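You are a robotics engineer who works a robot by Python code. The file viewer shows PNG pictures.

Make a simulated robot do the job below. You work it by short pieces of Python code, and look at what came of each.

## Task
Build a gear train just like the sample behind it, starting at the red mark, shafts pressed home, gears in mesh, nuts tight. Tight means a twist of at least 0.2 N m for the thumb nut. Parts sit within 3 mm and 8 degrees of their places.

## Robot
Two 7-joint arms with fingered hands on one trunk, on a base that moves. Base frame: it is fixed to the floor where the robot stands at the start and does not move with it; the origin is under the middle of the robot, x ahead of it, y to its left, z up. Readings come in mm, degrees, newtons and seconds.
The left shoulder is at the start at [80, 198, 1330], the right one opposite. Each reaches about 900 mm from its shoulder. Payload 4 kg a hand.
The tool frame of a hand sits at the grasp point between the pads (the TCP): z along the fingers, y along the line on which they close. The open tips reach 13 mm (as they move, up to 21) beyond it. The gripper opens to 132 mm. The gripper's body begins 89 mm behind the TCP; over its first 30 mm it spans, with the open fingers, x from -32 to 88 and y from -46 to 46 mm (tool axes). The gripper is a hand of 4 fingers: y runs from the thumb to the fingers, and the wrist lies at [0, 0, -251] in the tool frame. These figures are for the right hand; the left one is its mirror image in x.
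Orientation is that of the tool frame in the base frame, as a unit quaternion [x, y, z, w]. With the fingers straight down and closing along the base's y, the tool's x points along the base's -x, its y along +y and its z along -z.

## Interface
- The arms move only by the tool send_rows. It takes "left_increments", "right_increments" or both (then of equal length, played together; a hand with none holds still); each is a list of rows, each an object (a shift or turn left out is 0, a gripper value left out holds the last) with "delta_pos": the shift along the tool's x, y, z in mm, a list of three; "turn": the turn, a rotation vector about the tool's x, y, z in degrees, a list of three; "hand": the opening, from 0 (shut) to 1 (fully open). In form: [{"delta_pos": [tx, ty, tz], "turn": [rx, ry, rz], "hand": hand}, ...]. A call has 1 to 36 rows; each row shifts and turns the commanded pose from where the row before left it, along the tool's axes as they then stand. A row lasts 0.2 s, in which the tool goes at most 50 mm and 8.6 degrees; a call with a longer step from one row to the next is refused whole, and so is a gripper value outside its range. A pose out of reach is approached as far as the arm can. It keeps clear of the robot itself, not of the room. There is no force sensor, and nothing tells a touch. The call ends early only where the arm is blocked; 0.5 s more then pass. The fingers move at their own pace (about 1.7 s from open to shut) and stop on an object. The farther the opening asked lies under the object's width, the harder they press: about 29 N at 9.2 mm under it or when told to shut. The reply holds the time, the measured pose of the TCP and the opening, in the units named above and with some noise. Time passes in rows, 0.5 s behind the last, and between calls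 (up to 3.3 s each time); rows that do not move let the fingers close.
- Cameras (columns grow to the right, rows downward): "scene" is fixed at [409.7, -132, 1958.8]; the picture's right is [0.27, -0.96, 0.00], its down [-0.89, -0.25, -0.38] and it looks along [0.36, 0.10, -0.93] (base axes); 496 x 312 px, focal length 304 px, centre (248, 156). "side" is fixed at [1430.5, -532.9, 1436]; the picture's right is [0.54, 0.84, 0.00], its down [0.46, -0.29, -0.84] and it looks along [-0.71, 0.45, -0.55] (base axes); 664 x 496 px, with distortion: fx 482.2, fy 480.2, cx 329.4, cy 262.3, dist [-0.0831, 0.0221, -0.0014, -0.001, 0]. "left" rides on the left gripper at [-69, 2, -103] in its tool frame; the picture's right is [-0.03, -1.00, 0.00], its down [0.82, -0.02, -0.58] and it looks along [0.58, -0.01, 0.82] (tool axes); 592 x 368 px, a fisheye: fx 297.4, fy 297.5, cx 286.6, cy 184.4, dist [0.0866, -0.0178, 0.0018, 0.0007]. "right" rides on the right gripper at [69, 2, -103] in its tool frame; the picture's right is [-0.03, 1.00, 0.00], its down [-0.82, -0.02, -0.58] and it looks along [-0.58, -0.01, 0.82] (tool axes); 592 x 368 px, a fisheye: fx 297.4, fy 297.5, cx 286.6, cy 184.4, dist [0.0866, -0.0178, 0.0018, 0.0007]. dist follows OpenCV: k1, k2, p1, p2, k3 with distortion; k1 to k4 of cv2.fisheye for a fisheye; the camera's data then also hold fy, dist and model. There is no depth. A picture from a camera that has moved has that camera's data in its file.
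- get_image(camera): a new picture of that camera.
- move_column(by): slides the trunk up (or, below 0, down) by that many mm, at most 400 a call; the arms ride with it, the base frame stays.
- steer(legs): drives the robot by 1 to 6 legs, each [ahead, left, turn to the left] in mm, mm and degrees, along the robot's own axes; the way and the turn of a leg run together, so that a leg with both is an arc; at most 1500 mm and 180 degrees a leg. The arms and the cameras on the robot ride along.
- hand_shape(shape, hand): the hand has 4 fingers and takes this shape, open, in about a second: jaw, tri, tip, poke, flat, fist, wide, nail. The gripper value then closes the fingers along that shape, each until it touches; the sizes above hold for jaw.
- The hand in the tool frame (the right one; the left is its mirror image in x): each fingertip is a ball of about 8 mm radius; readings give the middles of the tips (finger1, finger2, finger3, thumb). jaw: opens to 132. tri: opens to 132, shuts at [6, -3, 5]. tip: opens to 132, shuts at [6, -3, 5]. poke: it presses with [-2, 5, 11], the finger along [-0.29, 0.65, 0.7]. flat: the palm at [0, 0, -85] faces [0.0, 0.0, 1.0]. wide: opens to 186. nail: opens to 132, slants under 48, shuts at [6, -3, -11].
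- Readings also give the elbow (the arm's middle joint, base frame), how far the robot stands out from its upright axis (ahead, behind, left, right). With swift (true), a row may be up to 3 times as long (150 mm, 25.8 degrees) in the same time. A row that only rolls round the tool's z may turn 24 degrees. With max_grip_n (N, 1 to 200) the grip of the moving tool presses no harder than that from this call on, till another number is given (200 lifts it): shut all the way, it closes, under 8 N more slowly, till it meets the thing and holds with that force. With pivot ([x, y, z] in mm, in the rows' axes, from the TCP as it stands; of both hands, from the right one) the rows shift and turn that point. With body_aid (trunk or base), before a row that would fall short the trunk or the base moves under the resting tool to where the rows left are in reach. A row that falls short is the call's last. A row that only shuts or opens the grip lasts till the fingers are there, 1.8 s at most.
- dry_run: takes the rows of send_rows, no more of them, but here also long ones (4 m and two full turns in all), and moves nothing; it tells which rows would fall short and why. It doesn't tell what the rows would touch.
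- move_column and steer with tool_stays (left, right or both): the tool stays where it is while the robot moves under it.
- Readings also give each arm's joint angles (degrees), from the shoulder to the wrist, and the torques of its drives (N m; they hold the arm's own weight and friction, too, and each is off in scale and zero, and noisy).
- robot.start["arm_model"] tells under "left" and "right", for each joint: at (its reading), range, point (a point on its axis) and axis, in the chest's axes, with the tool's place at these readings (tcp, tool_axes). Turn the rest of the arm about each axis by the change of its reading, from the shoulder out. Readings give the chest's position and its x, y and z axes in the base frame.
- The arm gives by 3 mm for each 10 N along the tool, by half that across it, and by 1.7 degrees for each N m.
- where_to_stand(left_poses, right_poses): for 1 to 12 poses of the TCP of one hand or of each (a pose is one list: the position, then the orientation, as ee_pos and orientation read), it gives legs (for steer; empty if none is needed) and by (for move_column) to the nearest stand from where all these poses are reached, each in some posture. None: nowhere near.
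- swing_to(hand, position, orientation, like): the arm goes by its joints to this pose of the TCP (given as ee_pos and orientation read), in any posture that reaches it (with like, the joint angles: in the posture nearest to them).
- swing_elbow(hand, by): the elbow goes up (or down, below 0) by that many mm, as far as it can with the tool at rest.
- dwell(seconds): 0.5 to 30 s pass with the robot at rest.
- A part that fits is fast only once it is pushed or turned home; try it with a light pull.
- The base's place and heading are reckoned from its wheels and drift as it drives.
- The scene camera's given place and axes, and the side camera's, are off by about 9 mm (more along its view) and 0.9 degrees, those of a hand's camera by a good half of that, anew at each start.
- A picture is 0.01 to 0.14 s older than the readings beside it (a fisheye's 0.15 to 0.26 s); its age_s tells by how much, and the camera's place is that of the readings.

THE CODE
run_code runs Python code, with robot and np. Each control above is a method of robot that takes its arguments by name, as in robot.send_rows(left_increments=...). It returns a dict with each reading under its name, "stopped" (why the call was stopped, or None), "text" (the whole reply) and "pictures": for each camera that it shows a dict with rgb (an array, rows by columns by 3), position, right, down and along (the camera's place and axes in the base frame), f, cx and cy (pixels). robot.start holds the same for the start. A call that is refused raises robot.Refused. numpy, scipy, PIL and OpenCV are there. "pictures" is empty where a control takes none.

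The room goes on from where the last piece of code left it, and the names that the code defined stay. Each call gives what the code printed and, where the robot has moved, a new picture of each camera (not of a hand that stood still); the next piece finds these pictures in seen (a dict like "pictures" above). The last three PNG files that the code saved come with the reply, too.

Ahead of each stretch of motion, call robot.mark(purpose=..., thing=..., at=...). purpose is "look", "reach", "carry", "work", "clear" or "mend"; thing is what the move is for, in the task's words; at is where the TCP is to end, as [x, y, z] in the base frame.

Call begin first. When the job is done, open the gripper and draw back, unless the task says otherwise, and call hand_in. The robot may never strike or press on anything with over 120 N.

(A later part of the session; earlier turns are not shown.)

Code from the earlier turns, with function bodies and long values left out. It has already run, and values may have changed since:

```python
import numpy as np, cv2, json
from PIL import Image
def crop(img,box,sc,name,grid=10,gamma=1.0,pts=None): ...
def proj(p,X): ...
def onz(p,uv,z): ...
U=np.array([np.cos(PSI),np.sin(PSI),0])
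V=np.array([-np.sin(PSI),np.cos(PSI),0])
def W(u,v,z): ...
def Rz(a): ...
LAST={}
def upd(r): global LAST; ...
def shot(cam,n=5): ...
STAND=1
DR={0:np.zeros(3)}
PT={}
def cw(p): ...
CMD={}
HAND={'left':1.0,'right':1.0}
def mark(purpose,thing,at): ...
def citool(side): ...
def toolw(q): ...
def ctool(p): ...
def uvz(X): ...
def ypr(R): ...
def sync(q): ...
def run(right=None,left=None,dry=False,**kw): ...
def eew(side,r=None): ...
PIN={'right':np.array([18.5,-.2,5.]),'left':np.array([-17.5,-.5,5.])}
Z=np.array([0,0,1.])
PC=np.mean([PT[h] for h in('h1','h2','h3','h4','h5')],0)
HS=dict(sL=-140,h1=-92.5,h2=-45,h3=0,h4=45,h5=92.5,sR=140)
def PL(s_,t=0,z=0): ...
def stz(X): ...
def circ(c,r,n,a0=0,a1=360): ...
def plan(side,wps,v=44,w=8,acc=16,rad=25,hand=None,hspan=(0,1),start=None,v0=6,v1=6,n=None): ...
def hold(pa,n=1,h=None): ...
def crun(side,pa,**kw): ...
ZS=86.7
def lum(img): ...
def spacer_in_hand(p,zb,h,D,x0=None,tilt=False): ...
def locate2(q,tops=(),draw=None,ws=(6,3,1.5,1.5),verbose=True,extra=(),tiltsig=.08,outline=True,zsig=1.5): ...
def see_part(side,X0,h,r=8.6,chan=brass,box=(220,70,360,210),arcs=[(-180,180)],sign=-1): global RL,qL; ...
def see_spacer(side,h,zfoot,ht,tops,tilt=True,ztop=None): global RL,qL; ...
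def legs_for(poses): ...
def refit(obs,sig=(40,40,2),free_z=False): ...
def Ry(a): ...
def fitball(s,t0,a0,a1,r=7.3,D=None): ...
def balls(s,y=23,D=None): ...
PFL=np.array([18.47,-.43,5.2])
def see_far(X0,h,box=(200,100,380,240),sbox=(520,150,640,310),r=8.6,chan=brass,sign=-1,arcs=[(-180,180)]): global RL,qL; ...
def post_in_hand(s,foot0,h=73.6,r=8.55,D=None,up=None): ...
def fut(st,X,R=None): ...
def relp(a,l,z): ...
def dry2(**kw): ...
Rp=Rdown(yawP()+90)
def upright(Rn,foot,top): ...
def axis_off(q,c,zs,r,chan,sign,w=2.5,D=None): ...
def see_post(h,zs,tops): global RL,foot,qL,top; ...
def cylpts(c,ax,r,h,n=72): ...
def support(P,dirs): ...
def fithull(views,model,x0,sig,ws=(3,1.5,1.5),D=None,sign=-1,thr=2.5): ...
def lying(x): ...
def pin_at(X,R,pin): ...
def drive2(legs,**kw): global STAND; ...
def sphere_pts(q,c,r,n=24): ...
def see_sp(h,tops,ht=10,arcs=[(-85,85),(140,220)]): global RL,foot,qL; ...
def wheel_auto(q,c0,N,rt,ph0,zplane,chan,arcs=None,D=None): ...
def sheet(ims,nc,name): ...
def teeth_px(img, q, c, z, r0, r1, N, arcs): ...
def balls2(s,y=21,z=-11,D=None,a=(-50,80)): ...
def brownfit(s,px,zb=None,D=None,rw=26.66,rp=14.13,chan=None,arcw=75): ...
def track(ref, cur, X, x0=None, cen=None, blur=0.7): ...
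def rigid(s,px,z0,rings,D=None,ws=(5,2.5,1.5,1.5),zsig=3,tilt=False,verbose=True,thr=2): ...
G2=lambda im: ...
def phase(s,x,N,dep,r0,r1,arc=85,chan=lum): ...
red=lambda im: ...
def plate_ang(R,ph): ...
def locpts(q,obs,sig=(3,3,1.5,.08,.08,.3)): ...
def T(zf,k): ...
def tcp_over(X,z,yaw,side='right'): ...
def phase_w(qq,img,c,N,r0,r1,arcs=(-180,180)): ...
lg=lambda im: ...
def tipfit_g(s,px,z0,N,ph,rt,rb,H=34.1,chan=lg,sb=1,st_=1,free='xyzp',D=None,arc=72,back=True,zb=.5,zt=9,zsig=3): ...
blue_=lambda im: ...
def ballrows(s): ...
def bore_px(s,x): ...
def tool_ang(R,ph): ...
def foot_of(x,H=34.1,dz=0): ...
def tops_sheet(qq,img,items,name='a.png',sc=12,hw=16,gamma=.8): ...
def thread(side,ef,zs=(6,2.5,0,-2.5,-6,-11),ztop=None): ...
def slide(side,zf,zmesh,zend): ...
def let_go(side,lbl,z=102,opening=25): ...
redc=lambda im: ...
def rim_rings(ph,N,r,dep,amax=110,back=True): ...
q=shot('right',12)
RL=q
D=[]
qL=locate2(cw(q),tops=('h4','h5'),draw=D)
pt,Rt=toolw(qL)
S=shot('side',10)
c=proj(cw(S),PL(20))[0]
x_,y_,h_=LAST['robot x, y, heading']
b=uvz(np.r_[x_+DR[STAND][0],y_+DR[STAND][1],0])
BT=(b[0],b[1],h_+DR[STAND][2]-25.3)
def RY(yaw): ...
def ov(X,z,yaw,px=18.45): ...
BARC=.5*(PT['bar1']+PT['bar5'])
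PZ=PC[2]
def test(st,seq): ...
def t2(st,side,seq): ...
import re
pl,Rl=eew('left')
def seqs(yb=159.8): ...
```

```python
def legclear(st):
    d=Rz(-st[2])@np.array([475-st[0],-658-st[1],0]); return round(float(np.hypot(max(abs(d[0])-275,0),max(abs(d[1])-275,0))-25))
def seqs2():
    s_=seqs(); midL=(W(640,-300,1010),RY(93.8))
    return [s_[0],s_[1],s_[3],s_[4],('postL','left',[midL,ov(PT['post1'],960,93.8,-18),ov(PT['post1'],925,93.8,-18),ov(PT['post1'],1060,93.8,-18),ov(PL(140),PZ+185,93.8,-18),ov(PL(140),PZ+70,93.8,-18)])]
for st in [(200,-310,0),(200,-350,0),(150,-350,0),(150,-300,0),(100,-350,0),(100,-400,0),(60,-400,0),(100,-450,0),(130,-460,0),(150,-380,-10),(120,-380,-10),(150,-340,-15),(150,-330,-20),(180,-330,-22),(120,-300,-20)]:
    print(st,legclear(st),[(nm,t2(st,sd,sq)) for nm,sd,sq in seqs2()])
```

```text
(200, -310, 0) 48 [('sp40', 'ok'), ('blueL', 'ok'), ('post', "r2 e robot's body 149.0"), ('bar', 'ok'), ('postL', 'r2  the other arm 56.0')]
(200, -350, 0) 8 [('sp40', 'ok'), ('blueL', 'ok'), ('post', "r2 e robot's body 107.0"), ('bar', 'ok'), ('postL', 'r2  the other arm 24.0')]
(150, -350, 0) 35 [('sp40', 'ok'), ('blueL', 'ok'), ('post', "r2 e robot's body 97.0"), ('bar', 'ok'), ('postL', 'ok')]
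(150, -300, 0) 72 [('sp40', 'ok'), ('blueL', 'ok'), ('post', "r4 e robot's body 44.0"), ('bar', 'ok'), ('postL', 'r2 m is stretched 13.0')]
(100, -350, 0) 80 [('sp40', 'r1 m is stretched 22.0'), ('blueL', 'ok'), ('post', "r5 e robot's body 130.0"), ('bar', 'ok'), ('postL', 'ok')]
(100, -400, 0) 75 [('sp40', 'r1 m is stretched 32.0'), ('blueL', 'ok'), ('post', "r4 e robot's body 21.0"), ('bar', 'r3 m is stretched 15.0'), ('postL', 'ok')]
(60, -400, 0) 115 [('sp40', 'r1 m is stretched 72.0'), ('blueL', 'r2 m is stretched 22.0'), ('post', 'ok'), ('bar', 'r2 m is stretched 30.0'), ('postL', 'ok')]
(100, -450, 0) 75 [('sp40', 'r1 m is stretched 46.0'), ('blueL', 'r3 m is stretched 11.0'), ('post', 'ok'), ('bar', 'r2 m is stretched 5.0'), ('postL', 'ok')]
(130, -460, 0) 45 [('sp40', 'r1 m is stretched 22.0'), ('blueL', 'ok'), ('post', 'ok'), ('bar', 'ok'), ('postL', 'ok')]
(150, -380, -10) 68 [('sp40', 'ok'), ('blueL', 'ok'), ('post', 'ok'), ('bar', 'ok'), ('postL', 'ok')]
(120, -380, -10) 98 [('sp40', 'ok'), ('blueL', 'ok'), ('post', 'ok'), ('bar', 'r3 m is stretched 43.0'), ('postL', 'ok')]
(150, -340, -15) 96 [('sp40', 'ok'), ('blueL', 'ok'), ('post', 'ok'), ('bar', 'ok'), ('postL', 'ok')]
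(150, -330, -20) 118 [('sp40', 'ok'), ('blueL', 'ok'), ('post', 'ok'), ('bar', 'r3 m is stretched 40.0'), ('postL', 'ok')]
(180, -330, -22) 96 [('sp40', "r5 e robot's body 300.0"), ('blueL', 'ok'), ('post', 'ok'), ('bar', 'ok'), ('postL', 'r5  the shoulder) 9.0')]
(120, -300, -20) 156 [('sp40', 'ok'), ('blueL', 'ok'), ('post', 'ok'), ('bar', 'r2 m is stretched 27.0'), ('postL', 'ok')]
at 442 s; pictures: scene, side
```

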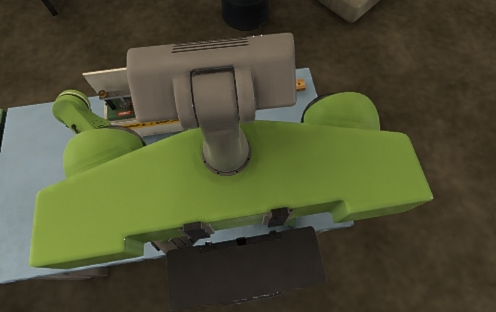

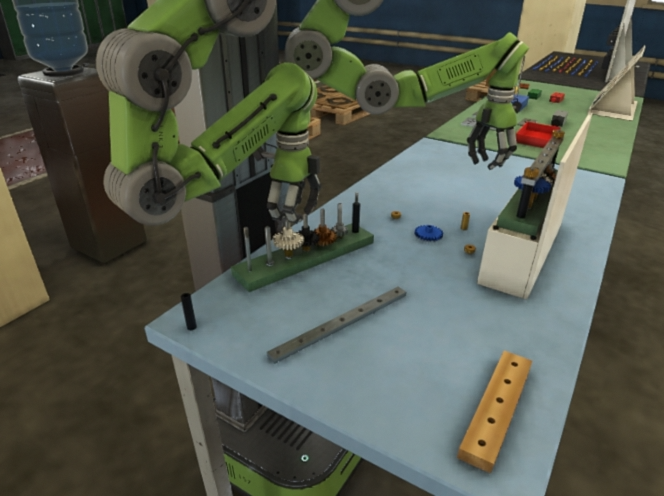

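```python
S=cw(shot('side',4))
for nm,px in (('cooler',(105,263)),('cooler r',(146,243)),('pillar',(48,300))): print(nm,uvz(np.ravel(onz(S,np.array([px],float),0.))))
def nutseq(side,h,y0,y1):
    px=18.45 if side=='right' else -18; ys=np.linspace(y0,y1,5)
    return [(W(640,-300,1010) if side=='left' else W(620,-450,1010),RY(60))]+[ov(PL(HS[h]),PZ+110,y,px) for y in np.linspace(60,y0,3)]+[ov(PL(HS[h]),PZ+85,y,px) for y in ys]
for st in [(160,-345,-15),(145,-345,-15),(175,-345,-15),(160,-330,-15),(160,-360,-15),(160,-345,-13),(160,-345,-17)]:
    print(st,legclear(st),[(nm,t2(st,sd,sq)) for nm,sd,sq in seqs2()[:4]])
st=(160,-345,-15)
for nm in ('nutA','nutB'): print(nm,[(sd,t2(st,sd,[(W(640,-300,1010),RY(60)),ov(PT[nm],900,60,px),ov(PT[nm],858,60,px)])) for sd,px in (('left',-18),('right',18.45))])
for sd,h in (('left','sL'),('left','sR'),('right','sR'),('right','sL')):
    print(sd,h,[(y0,y1,t2(st,sd,nutseq(sd,h,y0,y1))) for y0,y1 in ((130,-130),(150,-150),(180,-120),(200,-100),(100,-200))])
```

```text
cooler [-1127.7   139.3     0. ]
cooler r [-1105.5   410.3     0. ]
pillar [-1083.4  -234.6     0. ]
(160, -345, -15) 85 [('sp40', 'ok'), ('blueL', 'ok'), ('post', 'ok'), ('bar', 'ok')]
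(145, -345, -15) 100 [('sp40', 'ok'), ('blueL', 'ok'), ('post', 'ok'), ('bar', 'r3 m is stretched 15.0')]
(175, -345, -15) 71 [('sp40', "r5 e robot's body 267.0"), ('blueL', 'ok'), ('post', 'ok'), ('bar', 'ok')]
(160, -330, -15) 89 [('sp40', 'ok'), ('blueL', 'ok'), ('post', 'ok'), ('bar', 'ok')]
(160, -360, -15) 81 [('sp40', 'ok'), ('blueL', 'ok'), ('post', 'ok'), ('bar', 'ok')]
(160, -345, -13) 77 [('sp40', 'ok'), ('blueL', 'ok'), ('post', "r4 e robot's body 32.0"), ('bar', 'ok')]
(160, -345, -17) 93 [('sp40', 'ok'), ('blueL', 'ok'), ('post', 'ok'), ('bar', 'ok')]
nutA [('left', 'ok'), ('right', 'r2 m is stretched 207.0')]
nutB [('left', 'ok'), ('right', 'r2 m is stretched 110.0')]
left sL [(130, -130, "r8 e robot's body 19.0"), (150, -150, "r7 e robot's body 9.0"), (180, -120, "r8 e robot's body 22.0"), (200, -100, "r8 e robot's body 7.0"), (100, -200, "r7 e robot's body 14.0")]
left sR [(130, -130, 'r9  the shoulder) 19.0'), (150, -150, 'r8  the shoulder) 4.0'), (180, -120, 'r9  the shoulder) 16.0'), (200, -100, 'r9  the shoulder) 10.0'), (100, -200, 'r8  the shoulder) 17.0')]
right sR [(130, -130, 'r9  the shoulder) 5.0'), (150, -150, 'r9  the shoulder) 10.0'), (180, -120, 'ok'), (200, -100, 'ok'), (100, -200, 'r8  the shoulder) 3.0')]
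right sL [(130, -130, 'r9  the shoulder) 16.0'), (150, -150, 'r9  the shoulder) 22.0'), (180, -120, 'r9  the shoulder) 13.0'), (200, -100, 'r9  the shoulder) 7.0'), (100, -200, 'r8  the shoulder) 15.0')]
at 442 s; pictures: scene, side
```

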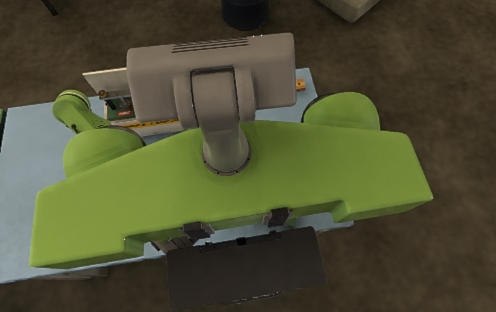

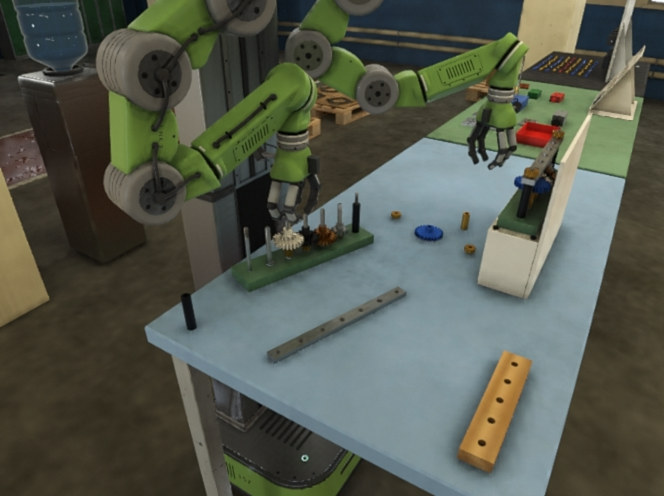

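```python
lgs=legs_for([BT,(280,-303,BT[2]),(158,-345,-15.5)]); print(lgs)
mark('reach','long spacer',np.r_[PT['sp40'][:2],890])
drive2(lgs)
qr=shot('right',6); ql=shot('left',6)
Image.fromarray(ql['rgb']).resize((1184,736),Image.BICUBIC).save('a.png'); Image.fromarray(qr['rgb']).resize((1184,736),Image.BICUBIC).save('b.png')
```

```text
[[-169.0864226944047, -2.506324083016736, 0.0], [-115.3471752828522, -58.64819394430311, -15.091249199246988]]
base [ 148.8 -342.8    0. ] -15.31 stop None t 444.6 [] {'left': array([ 602.9,  -58.8, 1007. ]), 'right': array([ 230.4, -455.2,  981.7])}
at 445 s; pictures: scene, right, left, side, a.png, b.png
```

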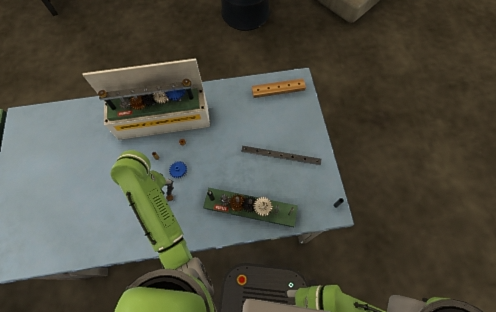

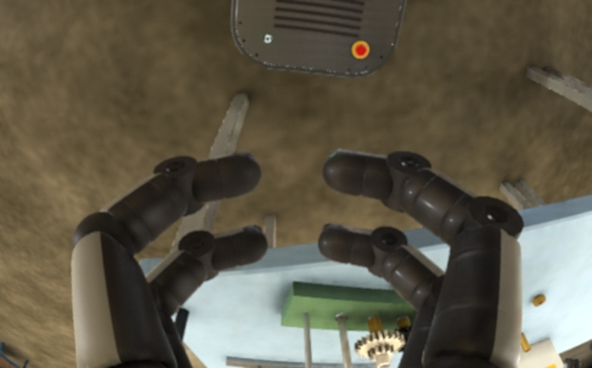

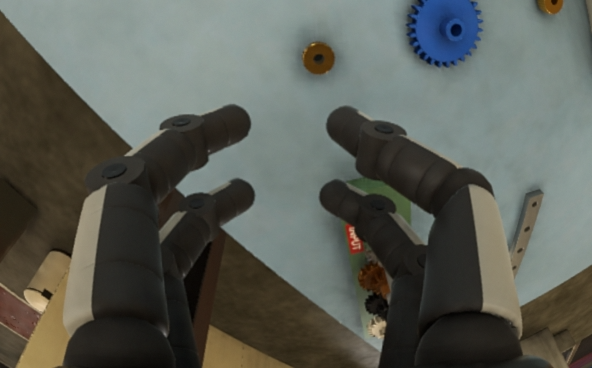

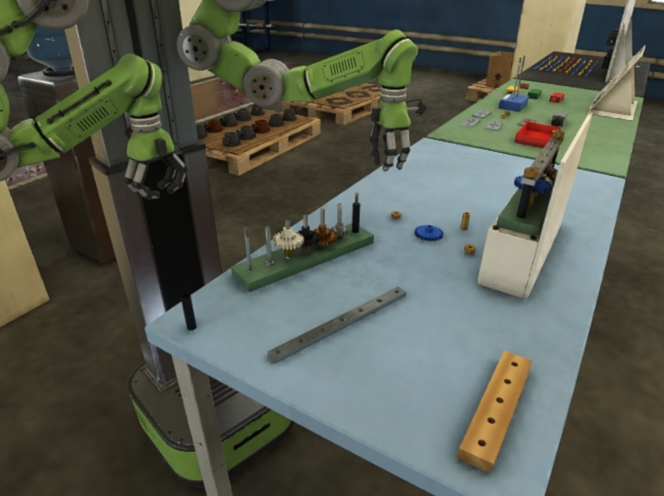

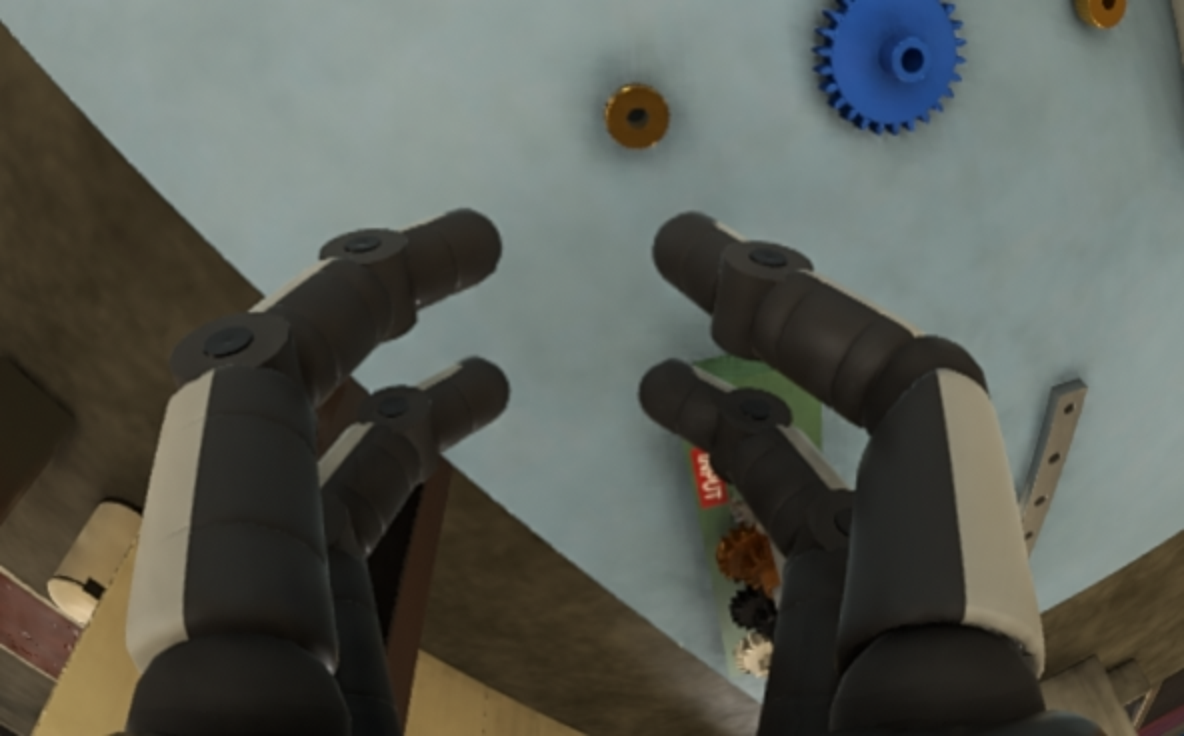

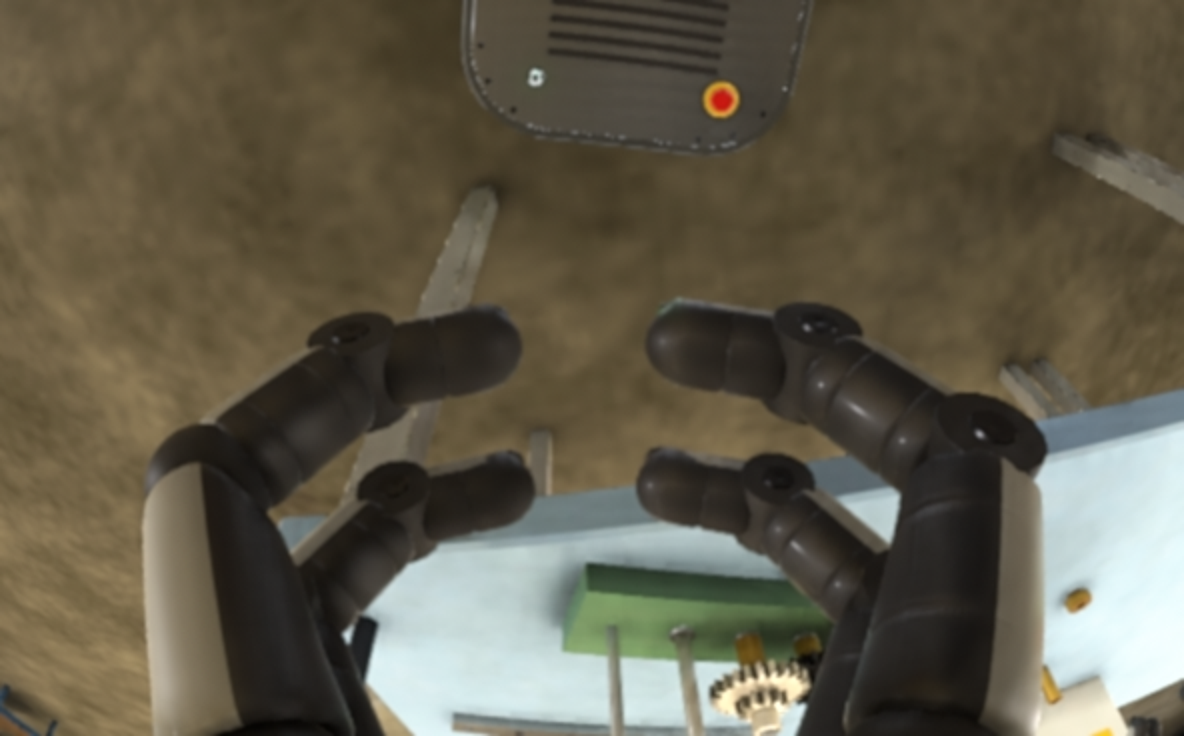

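```python
obs=[(ql,(318.7,57.7),PT['nutB']),(ql,(455.8,29.7),PT['blue']),(ql,(554.3,1.5),PT['nutA']),(ql,(534.3,204),PT['bar1']),(ql,(526.7,228.5),PT['bar2']),(qr,(293.5,282.5),PL(165,-37.5)),(qr,(281.8,325),PL(165,37.5)),(qr,(306.8,313.5),PL(140))]
refit(obs)
sync(cw(ql)); sync(cw(qr)); print(uvz(eew('left')[0]),uvz(eew('right')[0]))
x_,y_,h_=LAST['robot x, y, heading']; b=uvz(np.r_[x_+DR[STAND][0],y_+DR[STAND][1],0]); BT=(b[0],b[1],h_+DR[STAND][2]-25.3)
print([(nm,t2(BT,sd,sq)) for nm,sd,sq in seqs2()[:4]])
print(PIN,PFL,citool('left'))
```

```text
drift [ 4.88 38.97 -3.23] res [[-0.4, -0.5], [0.4, -0.2], [0.5, -2.2], [-0.9, 0.5], [-0.9, 0.8], [-0.1, 12.4], [-0.8, 0.0], [-1.0, -0.6]]
true base [ 155.5 -343.1    0. ] -15.43
sync left [ 608.5  -59.2 1005.7] yaw 77.37 tilt [0.07 0.12]
sync right [ 236.4 -455.4  983.7] yaw 17.13 tilt [0.07 0.16]
[ 610.2  -60.1 1007. ] [ 236.9 -455.7  981.7]
[('sp40', 'ok'), ('blueL', 'ok'), ('post', 'ok'), ('bar', 'ok')]
{'right': array([19.,  0.,  5.]), 'left': array([-17.97,  -0.46,   5.2 ])} [18.47 -0.43  5.2 ] (array([ -67.62774316,    2.38279801, -103.91344391]), array([[-0.01620919,  0.80770262,  0.58936724],
       [-0.99983611, -0.00833997, -0.01606862],
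       [-0.00806336, -0.58953111,  0.80770543]]))
at 445 s; pictures: scene, side
```

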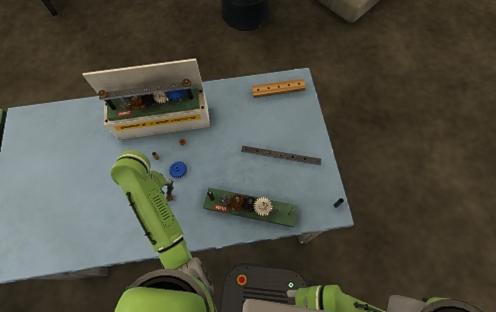

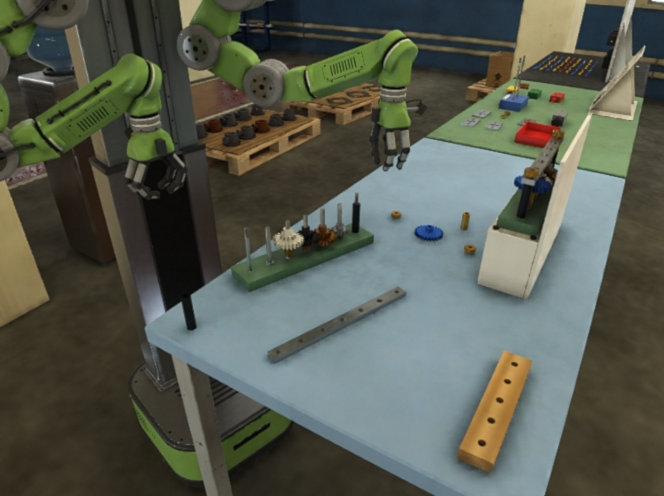

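```python
side='left'; hv,Rn=ov(PT['sp40'],907,93.8,-18); p,R=CMD['left']
mark('reach','long spacer',hv-22*Z)
upd(robot.hand_shape(shape='nail',hand='left')); HAND['left']=1.0
pa=hold(plan('left',[(hv+45*Z-25*U,Rn),(hv,Rn)],v=36,acc=12,rad=45,v0=8,v1=5,hand=28/132,hspan=(0,.15)),2); print(len(pa))
crun('left',pa,max_grip_n=10)
print(LAST['left_fingertips'])
X=see_part('left',PT['sp40'],42.7,box=(200,30,370,240))
D=[]; print(balls2(RL,y=22,D=D,a=(-25,85))); crop(RL['f32'],(200,100,380,260),5,'b.png',gamma=.7,pts=D)
```

```text
11
left t 448.4 cmd [802.  -38.4 907. ] ee-cmd [ 2.9 -0.1  0.5] yaw 93.83 tilt [-0.03 -0.25] w 25.9 chest 1392.4 stop None tq [1.31, 16.31, 12.9, 7.01]
[[-18.4, 19.9, -11.5], [18.0, 21.4, -10.8], [18.4, -20.7, -10.8], [-18.1, -21.0, -9.6]]
part [810.1 -22.7 859.9] was [808.6 -21.6] r 8.45 (106, 0.07) tool [805.1 -38.6 906.1] ee [804.9 -38.5 907.5] yaw 93.79 tilt [ 0.1  -0.23] in tool [-16.84   1.36  46.19]
[(array([-18.12,  24.52,   9.26]), array([-17.81, -23.41,   7.76]), array([-17.965,   0.555])), (array([19.95, 21.51,  7.26]), array([ 19.68, -21.51,   7.29]), array([19.815,  0.   ]))]
at 448 s; pictures: scene, left, side, a.png, b.png
```

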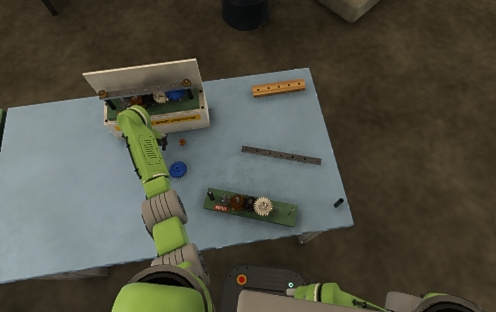

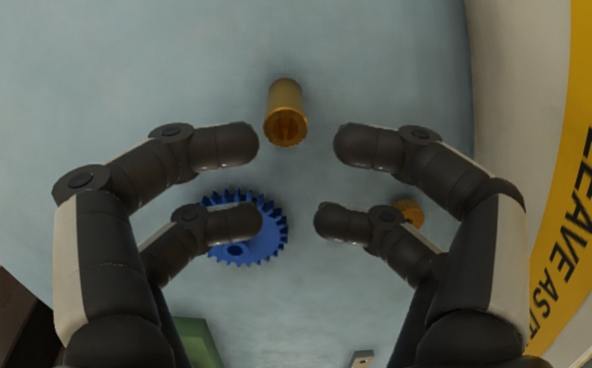

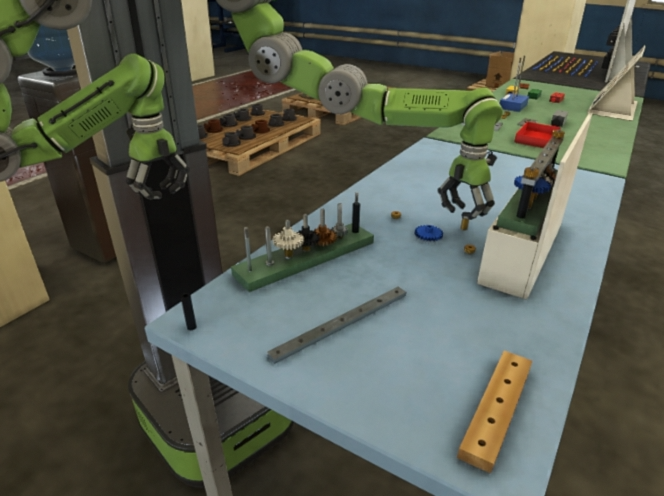

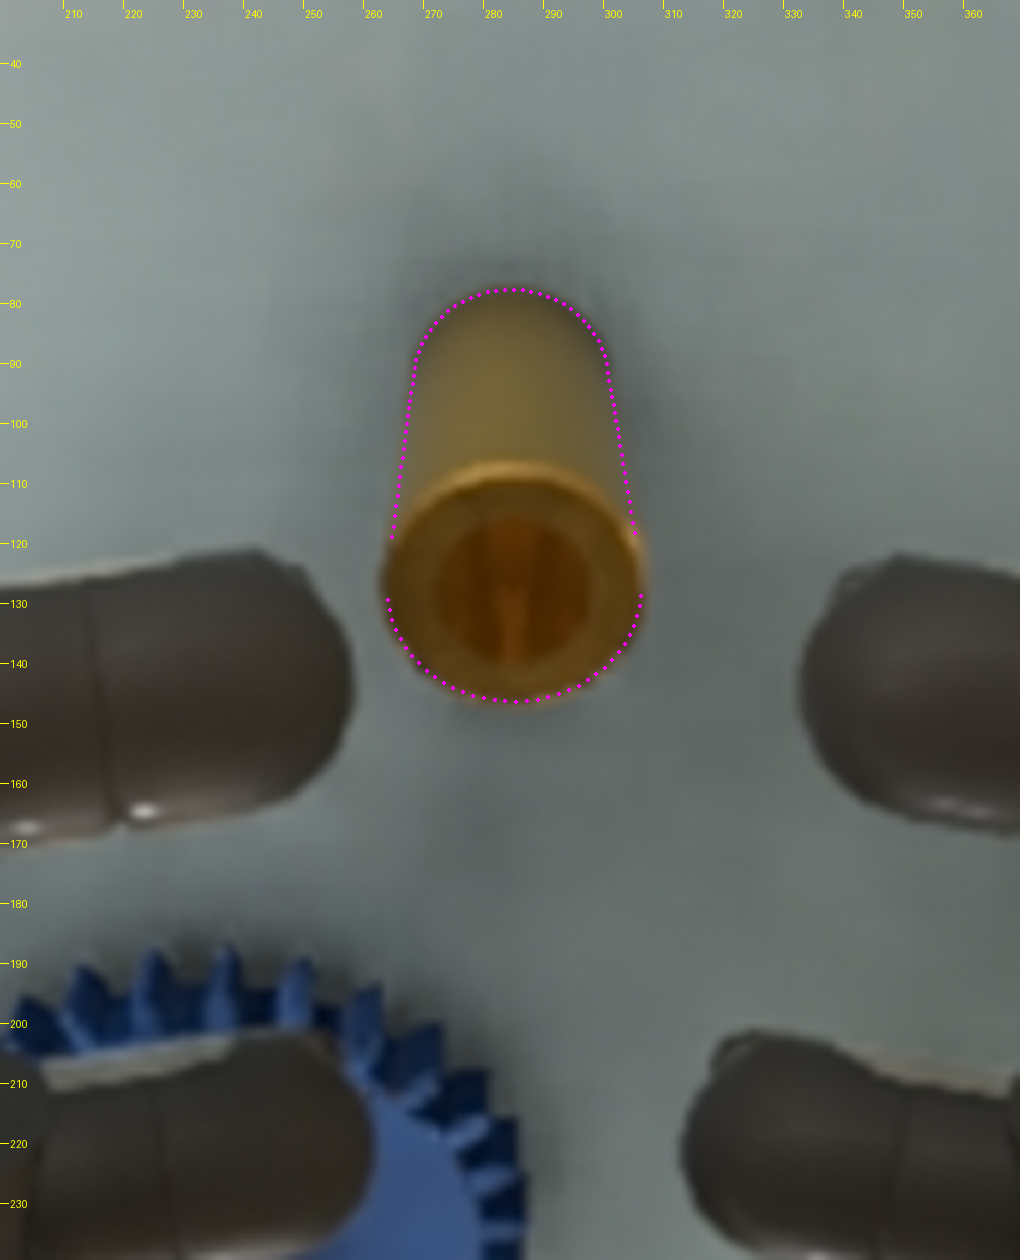

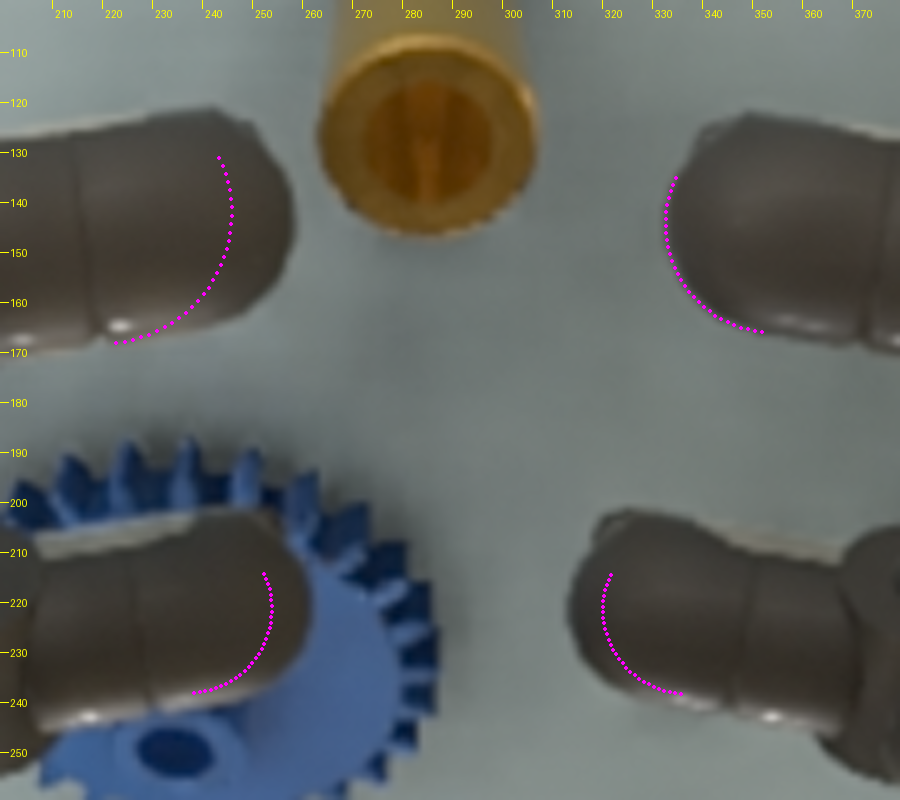

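```python
D=[]
for t0,a0,a1 in (((-18,18.6,-11),-25,85),((-18,-23.4,-11),95,205),((18.5,-18,-11),95,205),((18.5,18,-11),-25,85)): print(fitball(RL,t0,a0,a1,D=D))
crop(RL['f32'],(200,100,380,260),5,'a.png',gamma=.7,pts=D)
print(proj(ctool(RL),np.array([[-18,-.45,-11.],[-18,-.45,-14.4]])))
```

```text
[-17.46  18.29   7.6 ]
[-17.81 -23.41   7.77]
[ 19.86 -18.51   7.4 ]
[19.57 17.68  7.08]
[[290.22690506 142.78416933]
 [290.40872252 147.46214803]]
at 448 s; pictures: a.png
```

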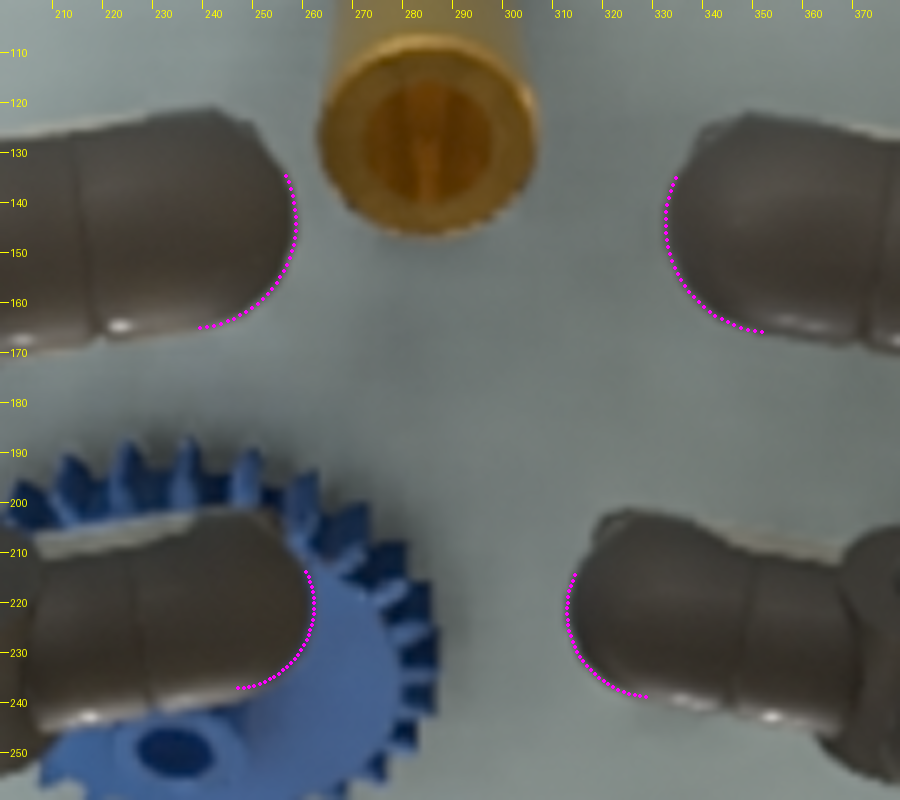

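```python
PNL=np.array([-17.8,-.45,-11.])
p,R=toolw(qL); e=R.T@(X-p); pc,Rc=CMD['left']; tg=pc+Rc@np.array([e[0]-PNL[0],e[1]-PNL[1],e[2]-25])
mark('reach','long spacer',tg)
run(left=hold(plan('left',[(tg+10*Z,Rc),(tg,Rc)],v=8,v0=5,v1=3,rad=3)))
print(LAST['left_fingertips'])
X=see_part('left',X,42.7,box=(200,30,370,240),arcs=[(-85,85),(130,230)])
D=[]; print(balls2(RL,y=21,D=D,a=(-25,70))); crop(RL['f32'],(200,60,380,260),4,'b.png',gamma=.7,pts=D)
```

```text
left t 449.5 cmd [800.  -38.6 885.8] ee-cmd [ 4.3 -0.7 -2.1] yaw 93.83 tilt [-0.03 -0.25] w 27.1 chest 1392.4 stop None tq [1.42, 16.3, 13.03, 7.01]
[[-18.3, 21.7, -11.2], [18.7, 21.8, -11.3], [18.4, -21.8, -11.0], [-18.1, -21.0, -9.6]]
part [809.5 -22.9 859.9] was [810.1 -22.7] r 8.47 (88, 0.14) tool [802.4 -39.6 883.5] ee [804.3 -39.3 883.7] yaw 93.84 tilt [ 0.02 -0.12] in tool [-18.2   -0.48  23.62]
[(array([-18.  ,  20.75,   7.38]), array([-18.21, -21.21,   7.38]), array([-18.105,  -0.23 ])), (array([16.55, 19.44,  7.31]), array([ 18.55, -21.55,   7.37]), array([17.55 , -1.055]))]
at 449 s; pictures: scene, left, side, a.png, b.png
```

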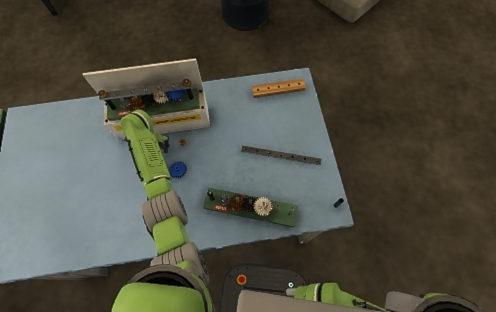

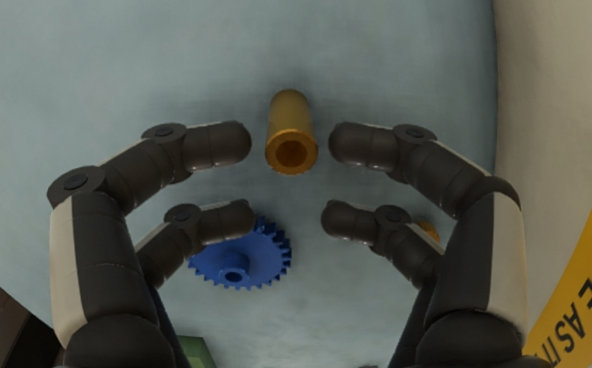

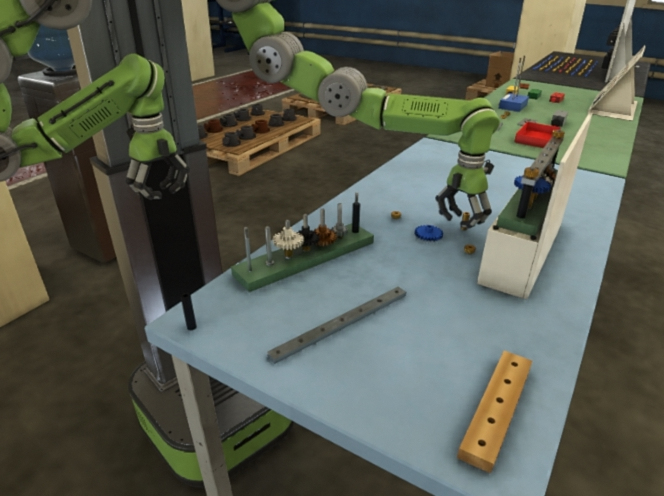

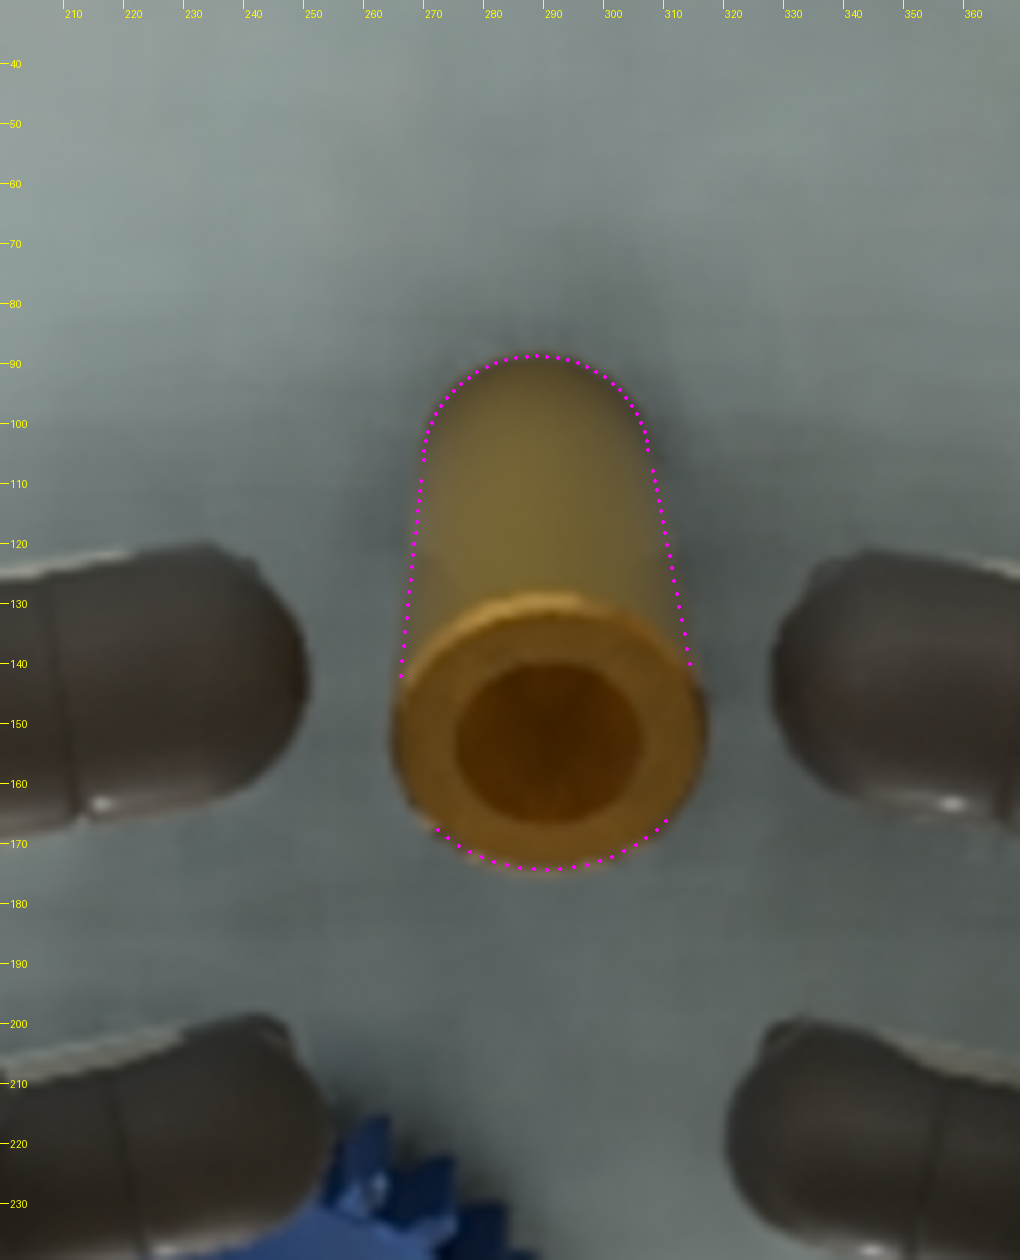

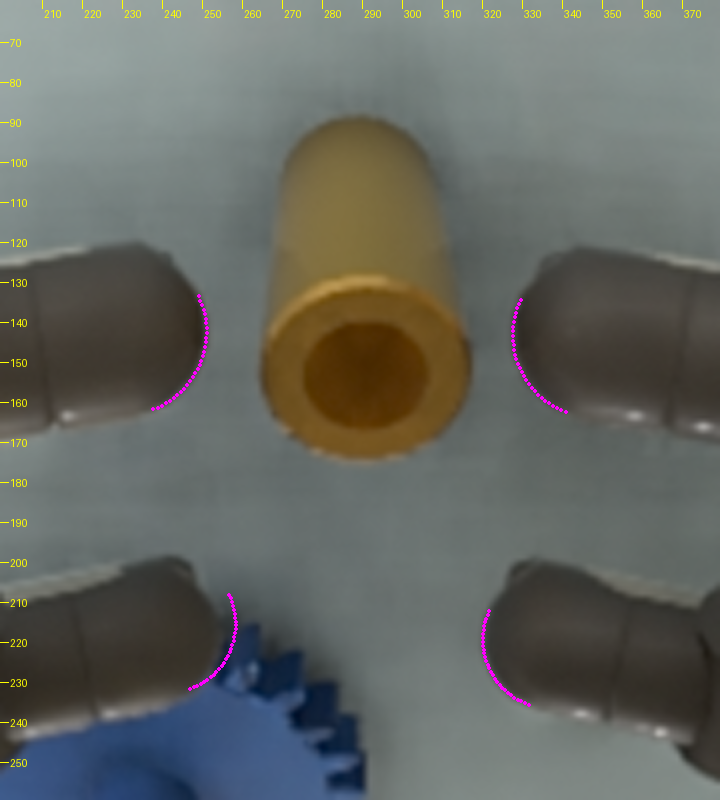

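```python
PNL=np.array([-18.1,-.3,-11.]); pc,Rc=CMD['left']
mark('carry','long spacer',PL(92.5,0,27))
run(left=[(pc,Rc,10/132),(pc,Rc,None),(pc,Rc,None)]+[(pc+z*Z,Rc,None) for z in (2,6,11,16)],max_grip_n=10)
print(LAST['left_fingertips'])
RL=shot('left',8); D=[]; foot,top=spacer_in_hand(RL,24.3,42.7,D,x0=PNL,tilt=True)
crop(RL['f32'],(200,60,380,260),5,'a.png',gamma=.7,pts=D)
```

```text
left t 452.1 cmd [800.  -38.6 901.8] ee-cmd [ 3.9  0.8 -2.3] yaw 93.83 tilt [-0.03 -0.25] w 10.4 chest 1392.4 stop None tq [0.97, 17.3, 12.97, 6.58]
[[-18.6, 13.4, -10.2], [17.9, 12.3, -10.7], [17.6, -11.4, -11.6], [-17.5, -15.6, -9.9]]
spacer foot in tool [-18.08  -0.47  24.3 ] lean [-1.   1.6] (82, 0.2) top bore [-18.66  -1.81] (21, 0.13)
at 452 s; pictures: scene, left, side, a.png
```

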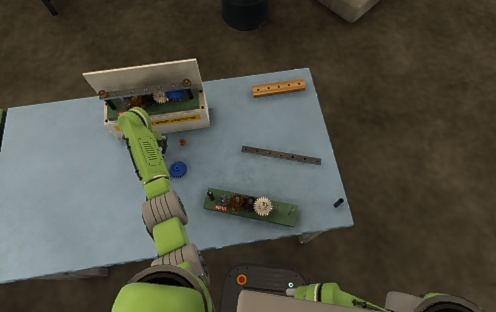

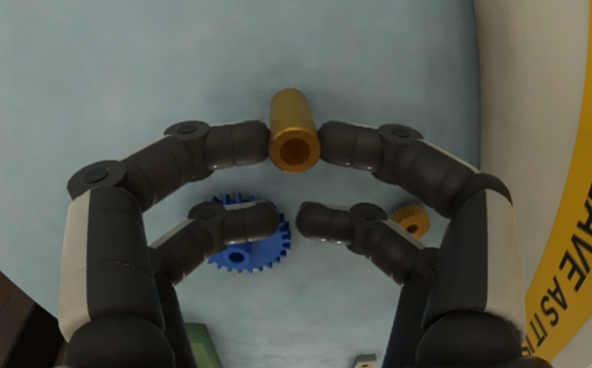

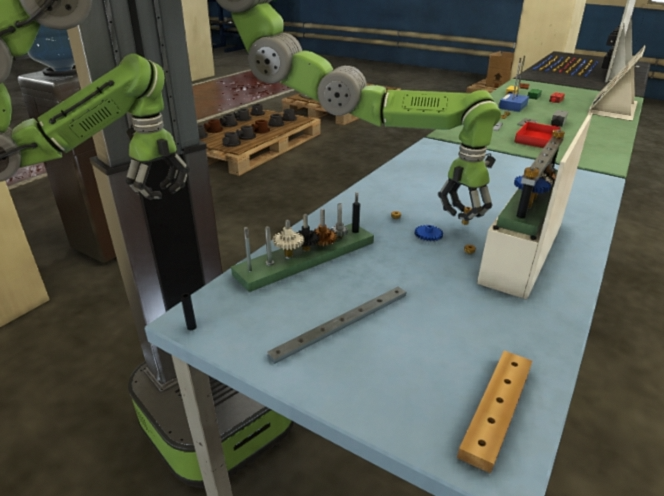

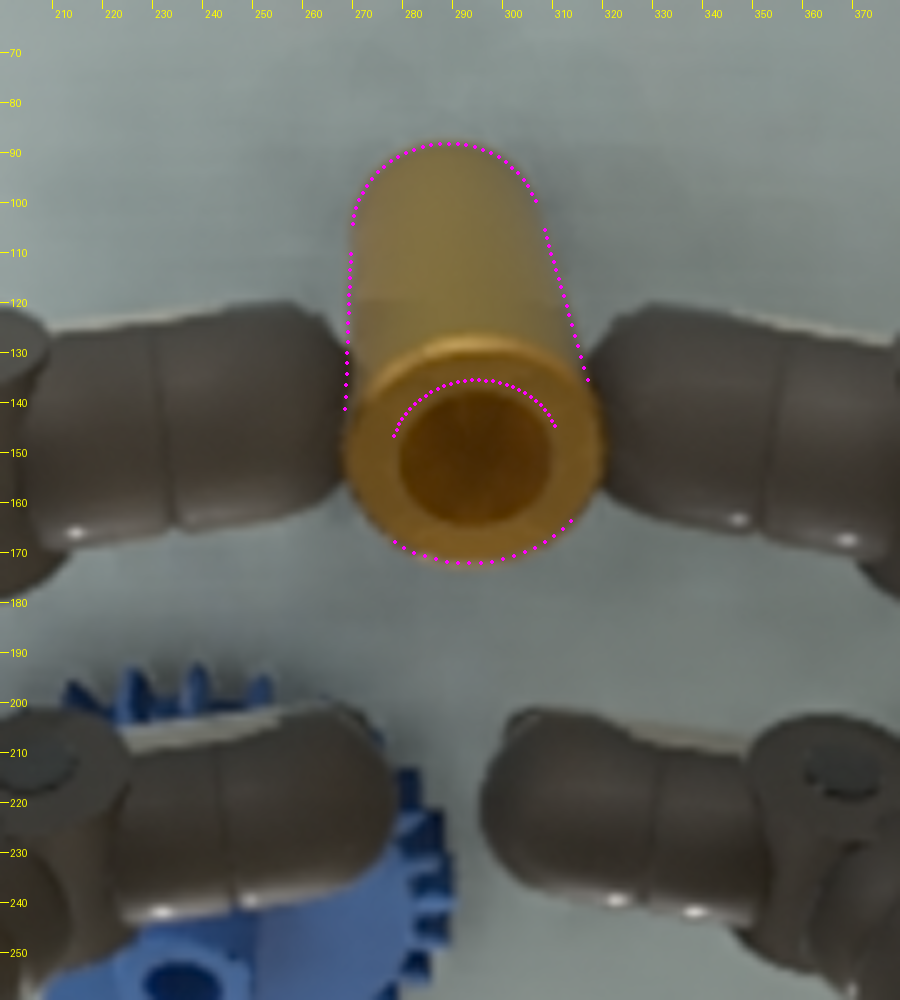

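```python
Rn=upright(RY(93.8),foot,.5*(top+np.r_[foot[:2]+[0,top[1]-foot[1]],top[2]])); print(ypr(Rn))
p,R=CMD['left']; hv=PL(92.5,0,ZS+12)-Rn@foot; h0=stz(hv); print(h0)
wps=[(p+40*Z-15*U-15*V,R,24),(PL(h0[0]-50,110,h0[2]+3),Rn),(PL(h0[0]-3,h0[1]+14,h0[2]+3),Rn),(hv,Rn)]
pa=hold(plan('left',wps,v=44,acc=9,rad=45,v0=6,v1=3)); print(len(pa))
crun('left',pa)
foot,top=see_spacer('left','h5',24.3,42.7,('h4',))
tops_sheet(qL,RL['f32'],[('h4',ZS),('sR',100)],name='b.png')
```

```text
yaw 93.80 tilt [ 1.65 -0.09]
[110.8   -1.15 122.81]
19
left t 456.5 cmd [ 511.8 -448.5 1004.7] ee-cmd [3.7 0.3 0. ] yaw 93.83 tilt [1.3  0.11] w 11.0 chest 1396.5 stop None tq [1.29, 7.89, 12.02, 6.33]
locate n [23, 0, 9] med [0.07, None, 0.18] shift [-0.44 -1.91 -1.16] [-0.  -0.   0.1] bias [0.28 0.17 0.06] sig [0.2  0.27 1.15]
spacer foot in tool [-17.97  -0.65  24.3 ] lean [-1.   1.4] (82, 0.29) top bore [-18.19  -1.96] (31, 0.09)
foot [-1.27  1.81 11.64] top [ -1.62   1.96 141.04] yaw 94.05 tilt [1.32 0.08] [[-17.5, 13.2, -10.5], [17.5, 10.6, -11.2], [17.6, -11.4, -11.6], [-17.5, -15.6, -9.9]]
h4 [286.5  -0.9]
sR [283.8 194. ]
at 457 s; pictures: scene, left, side, a.png, b.png
```

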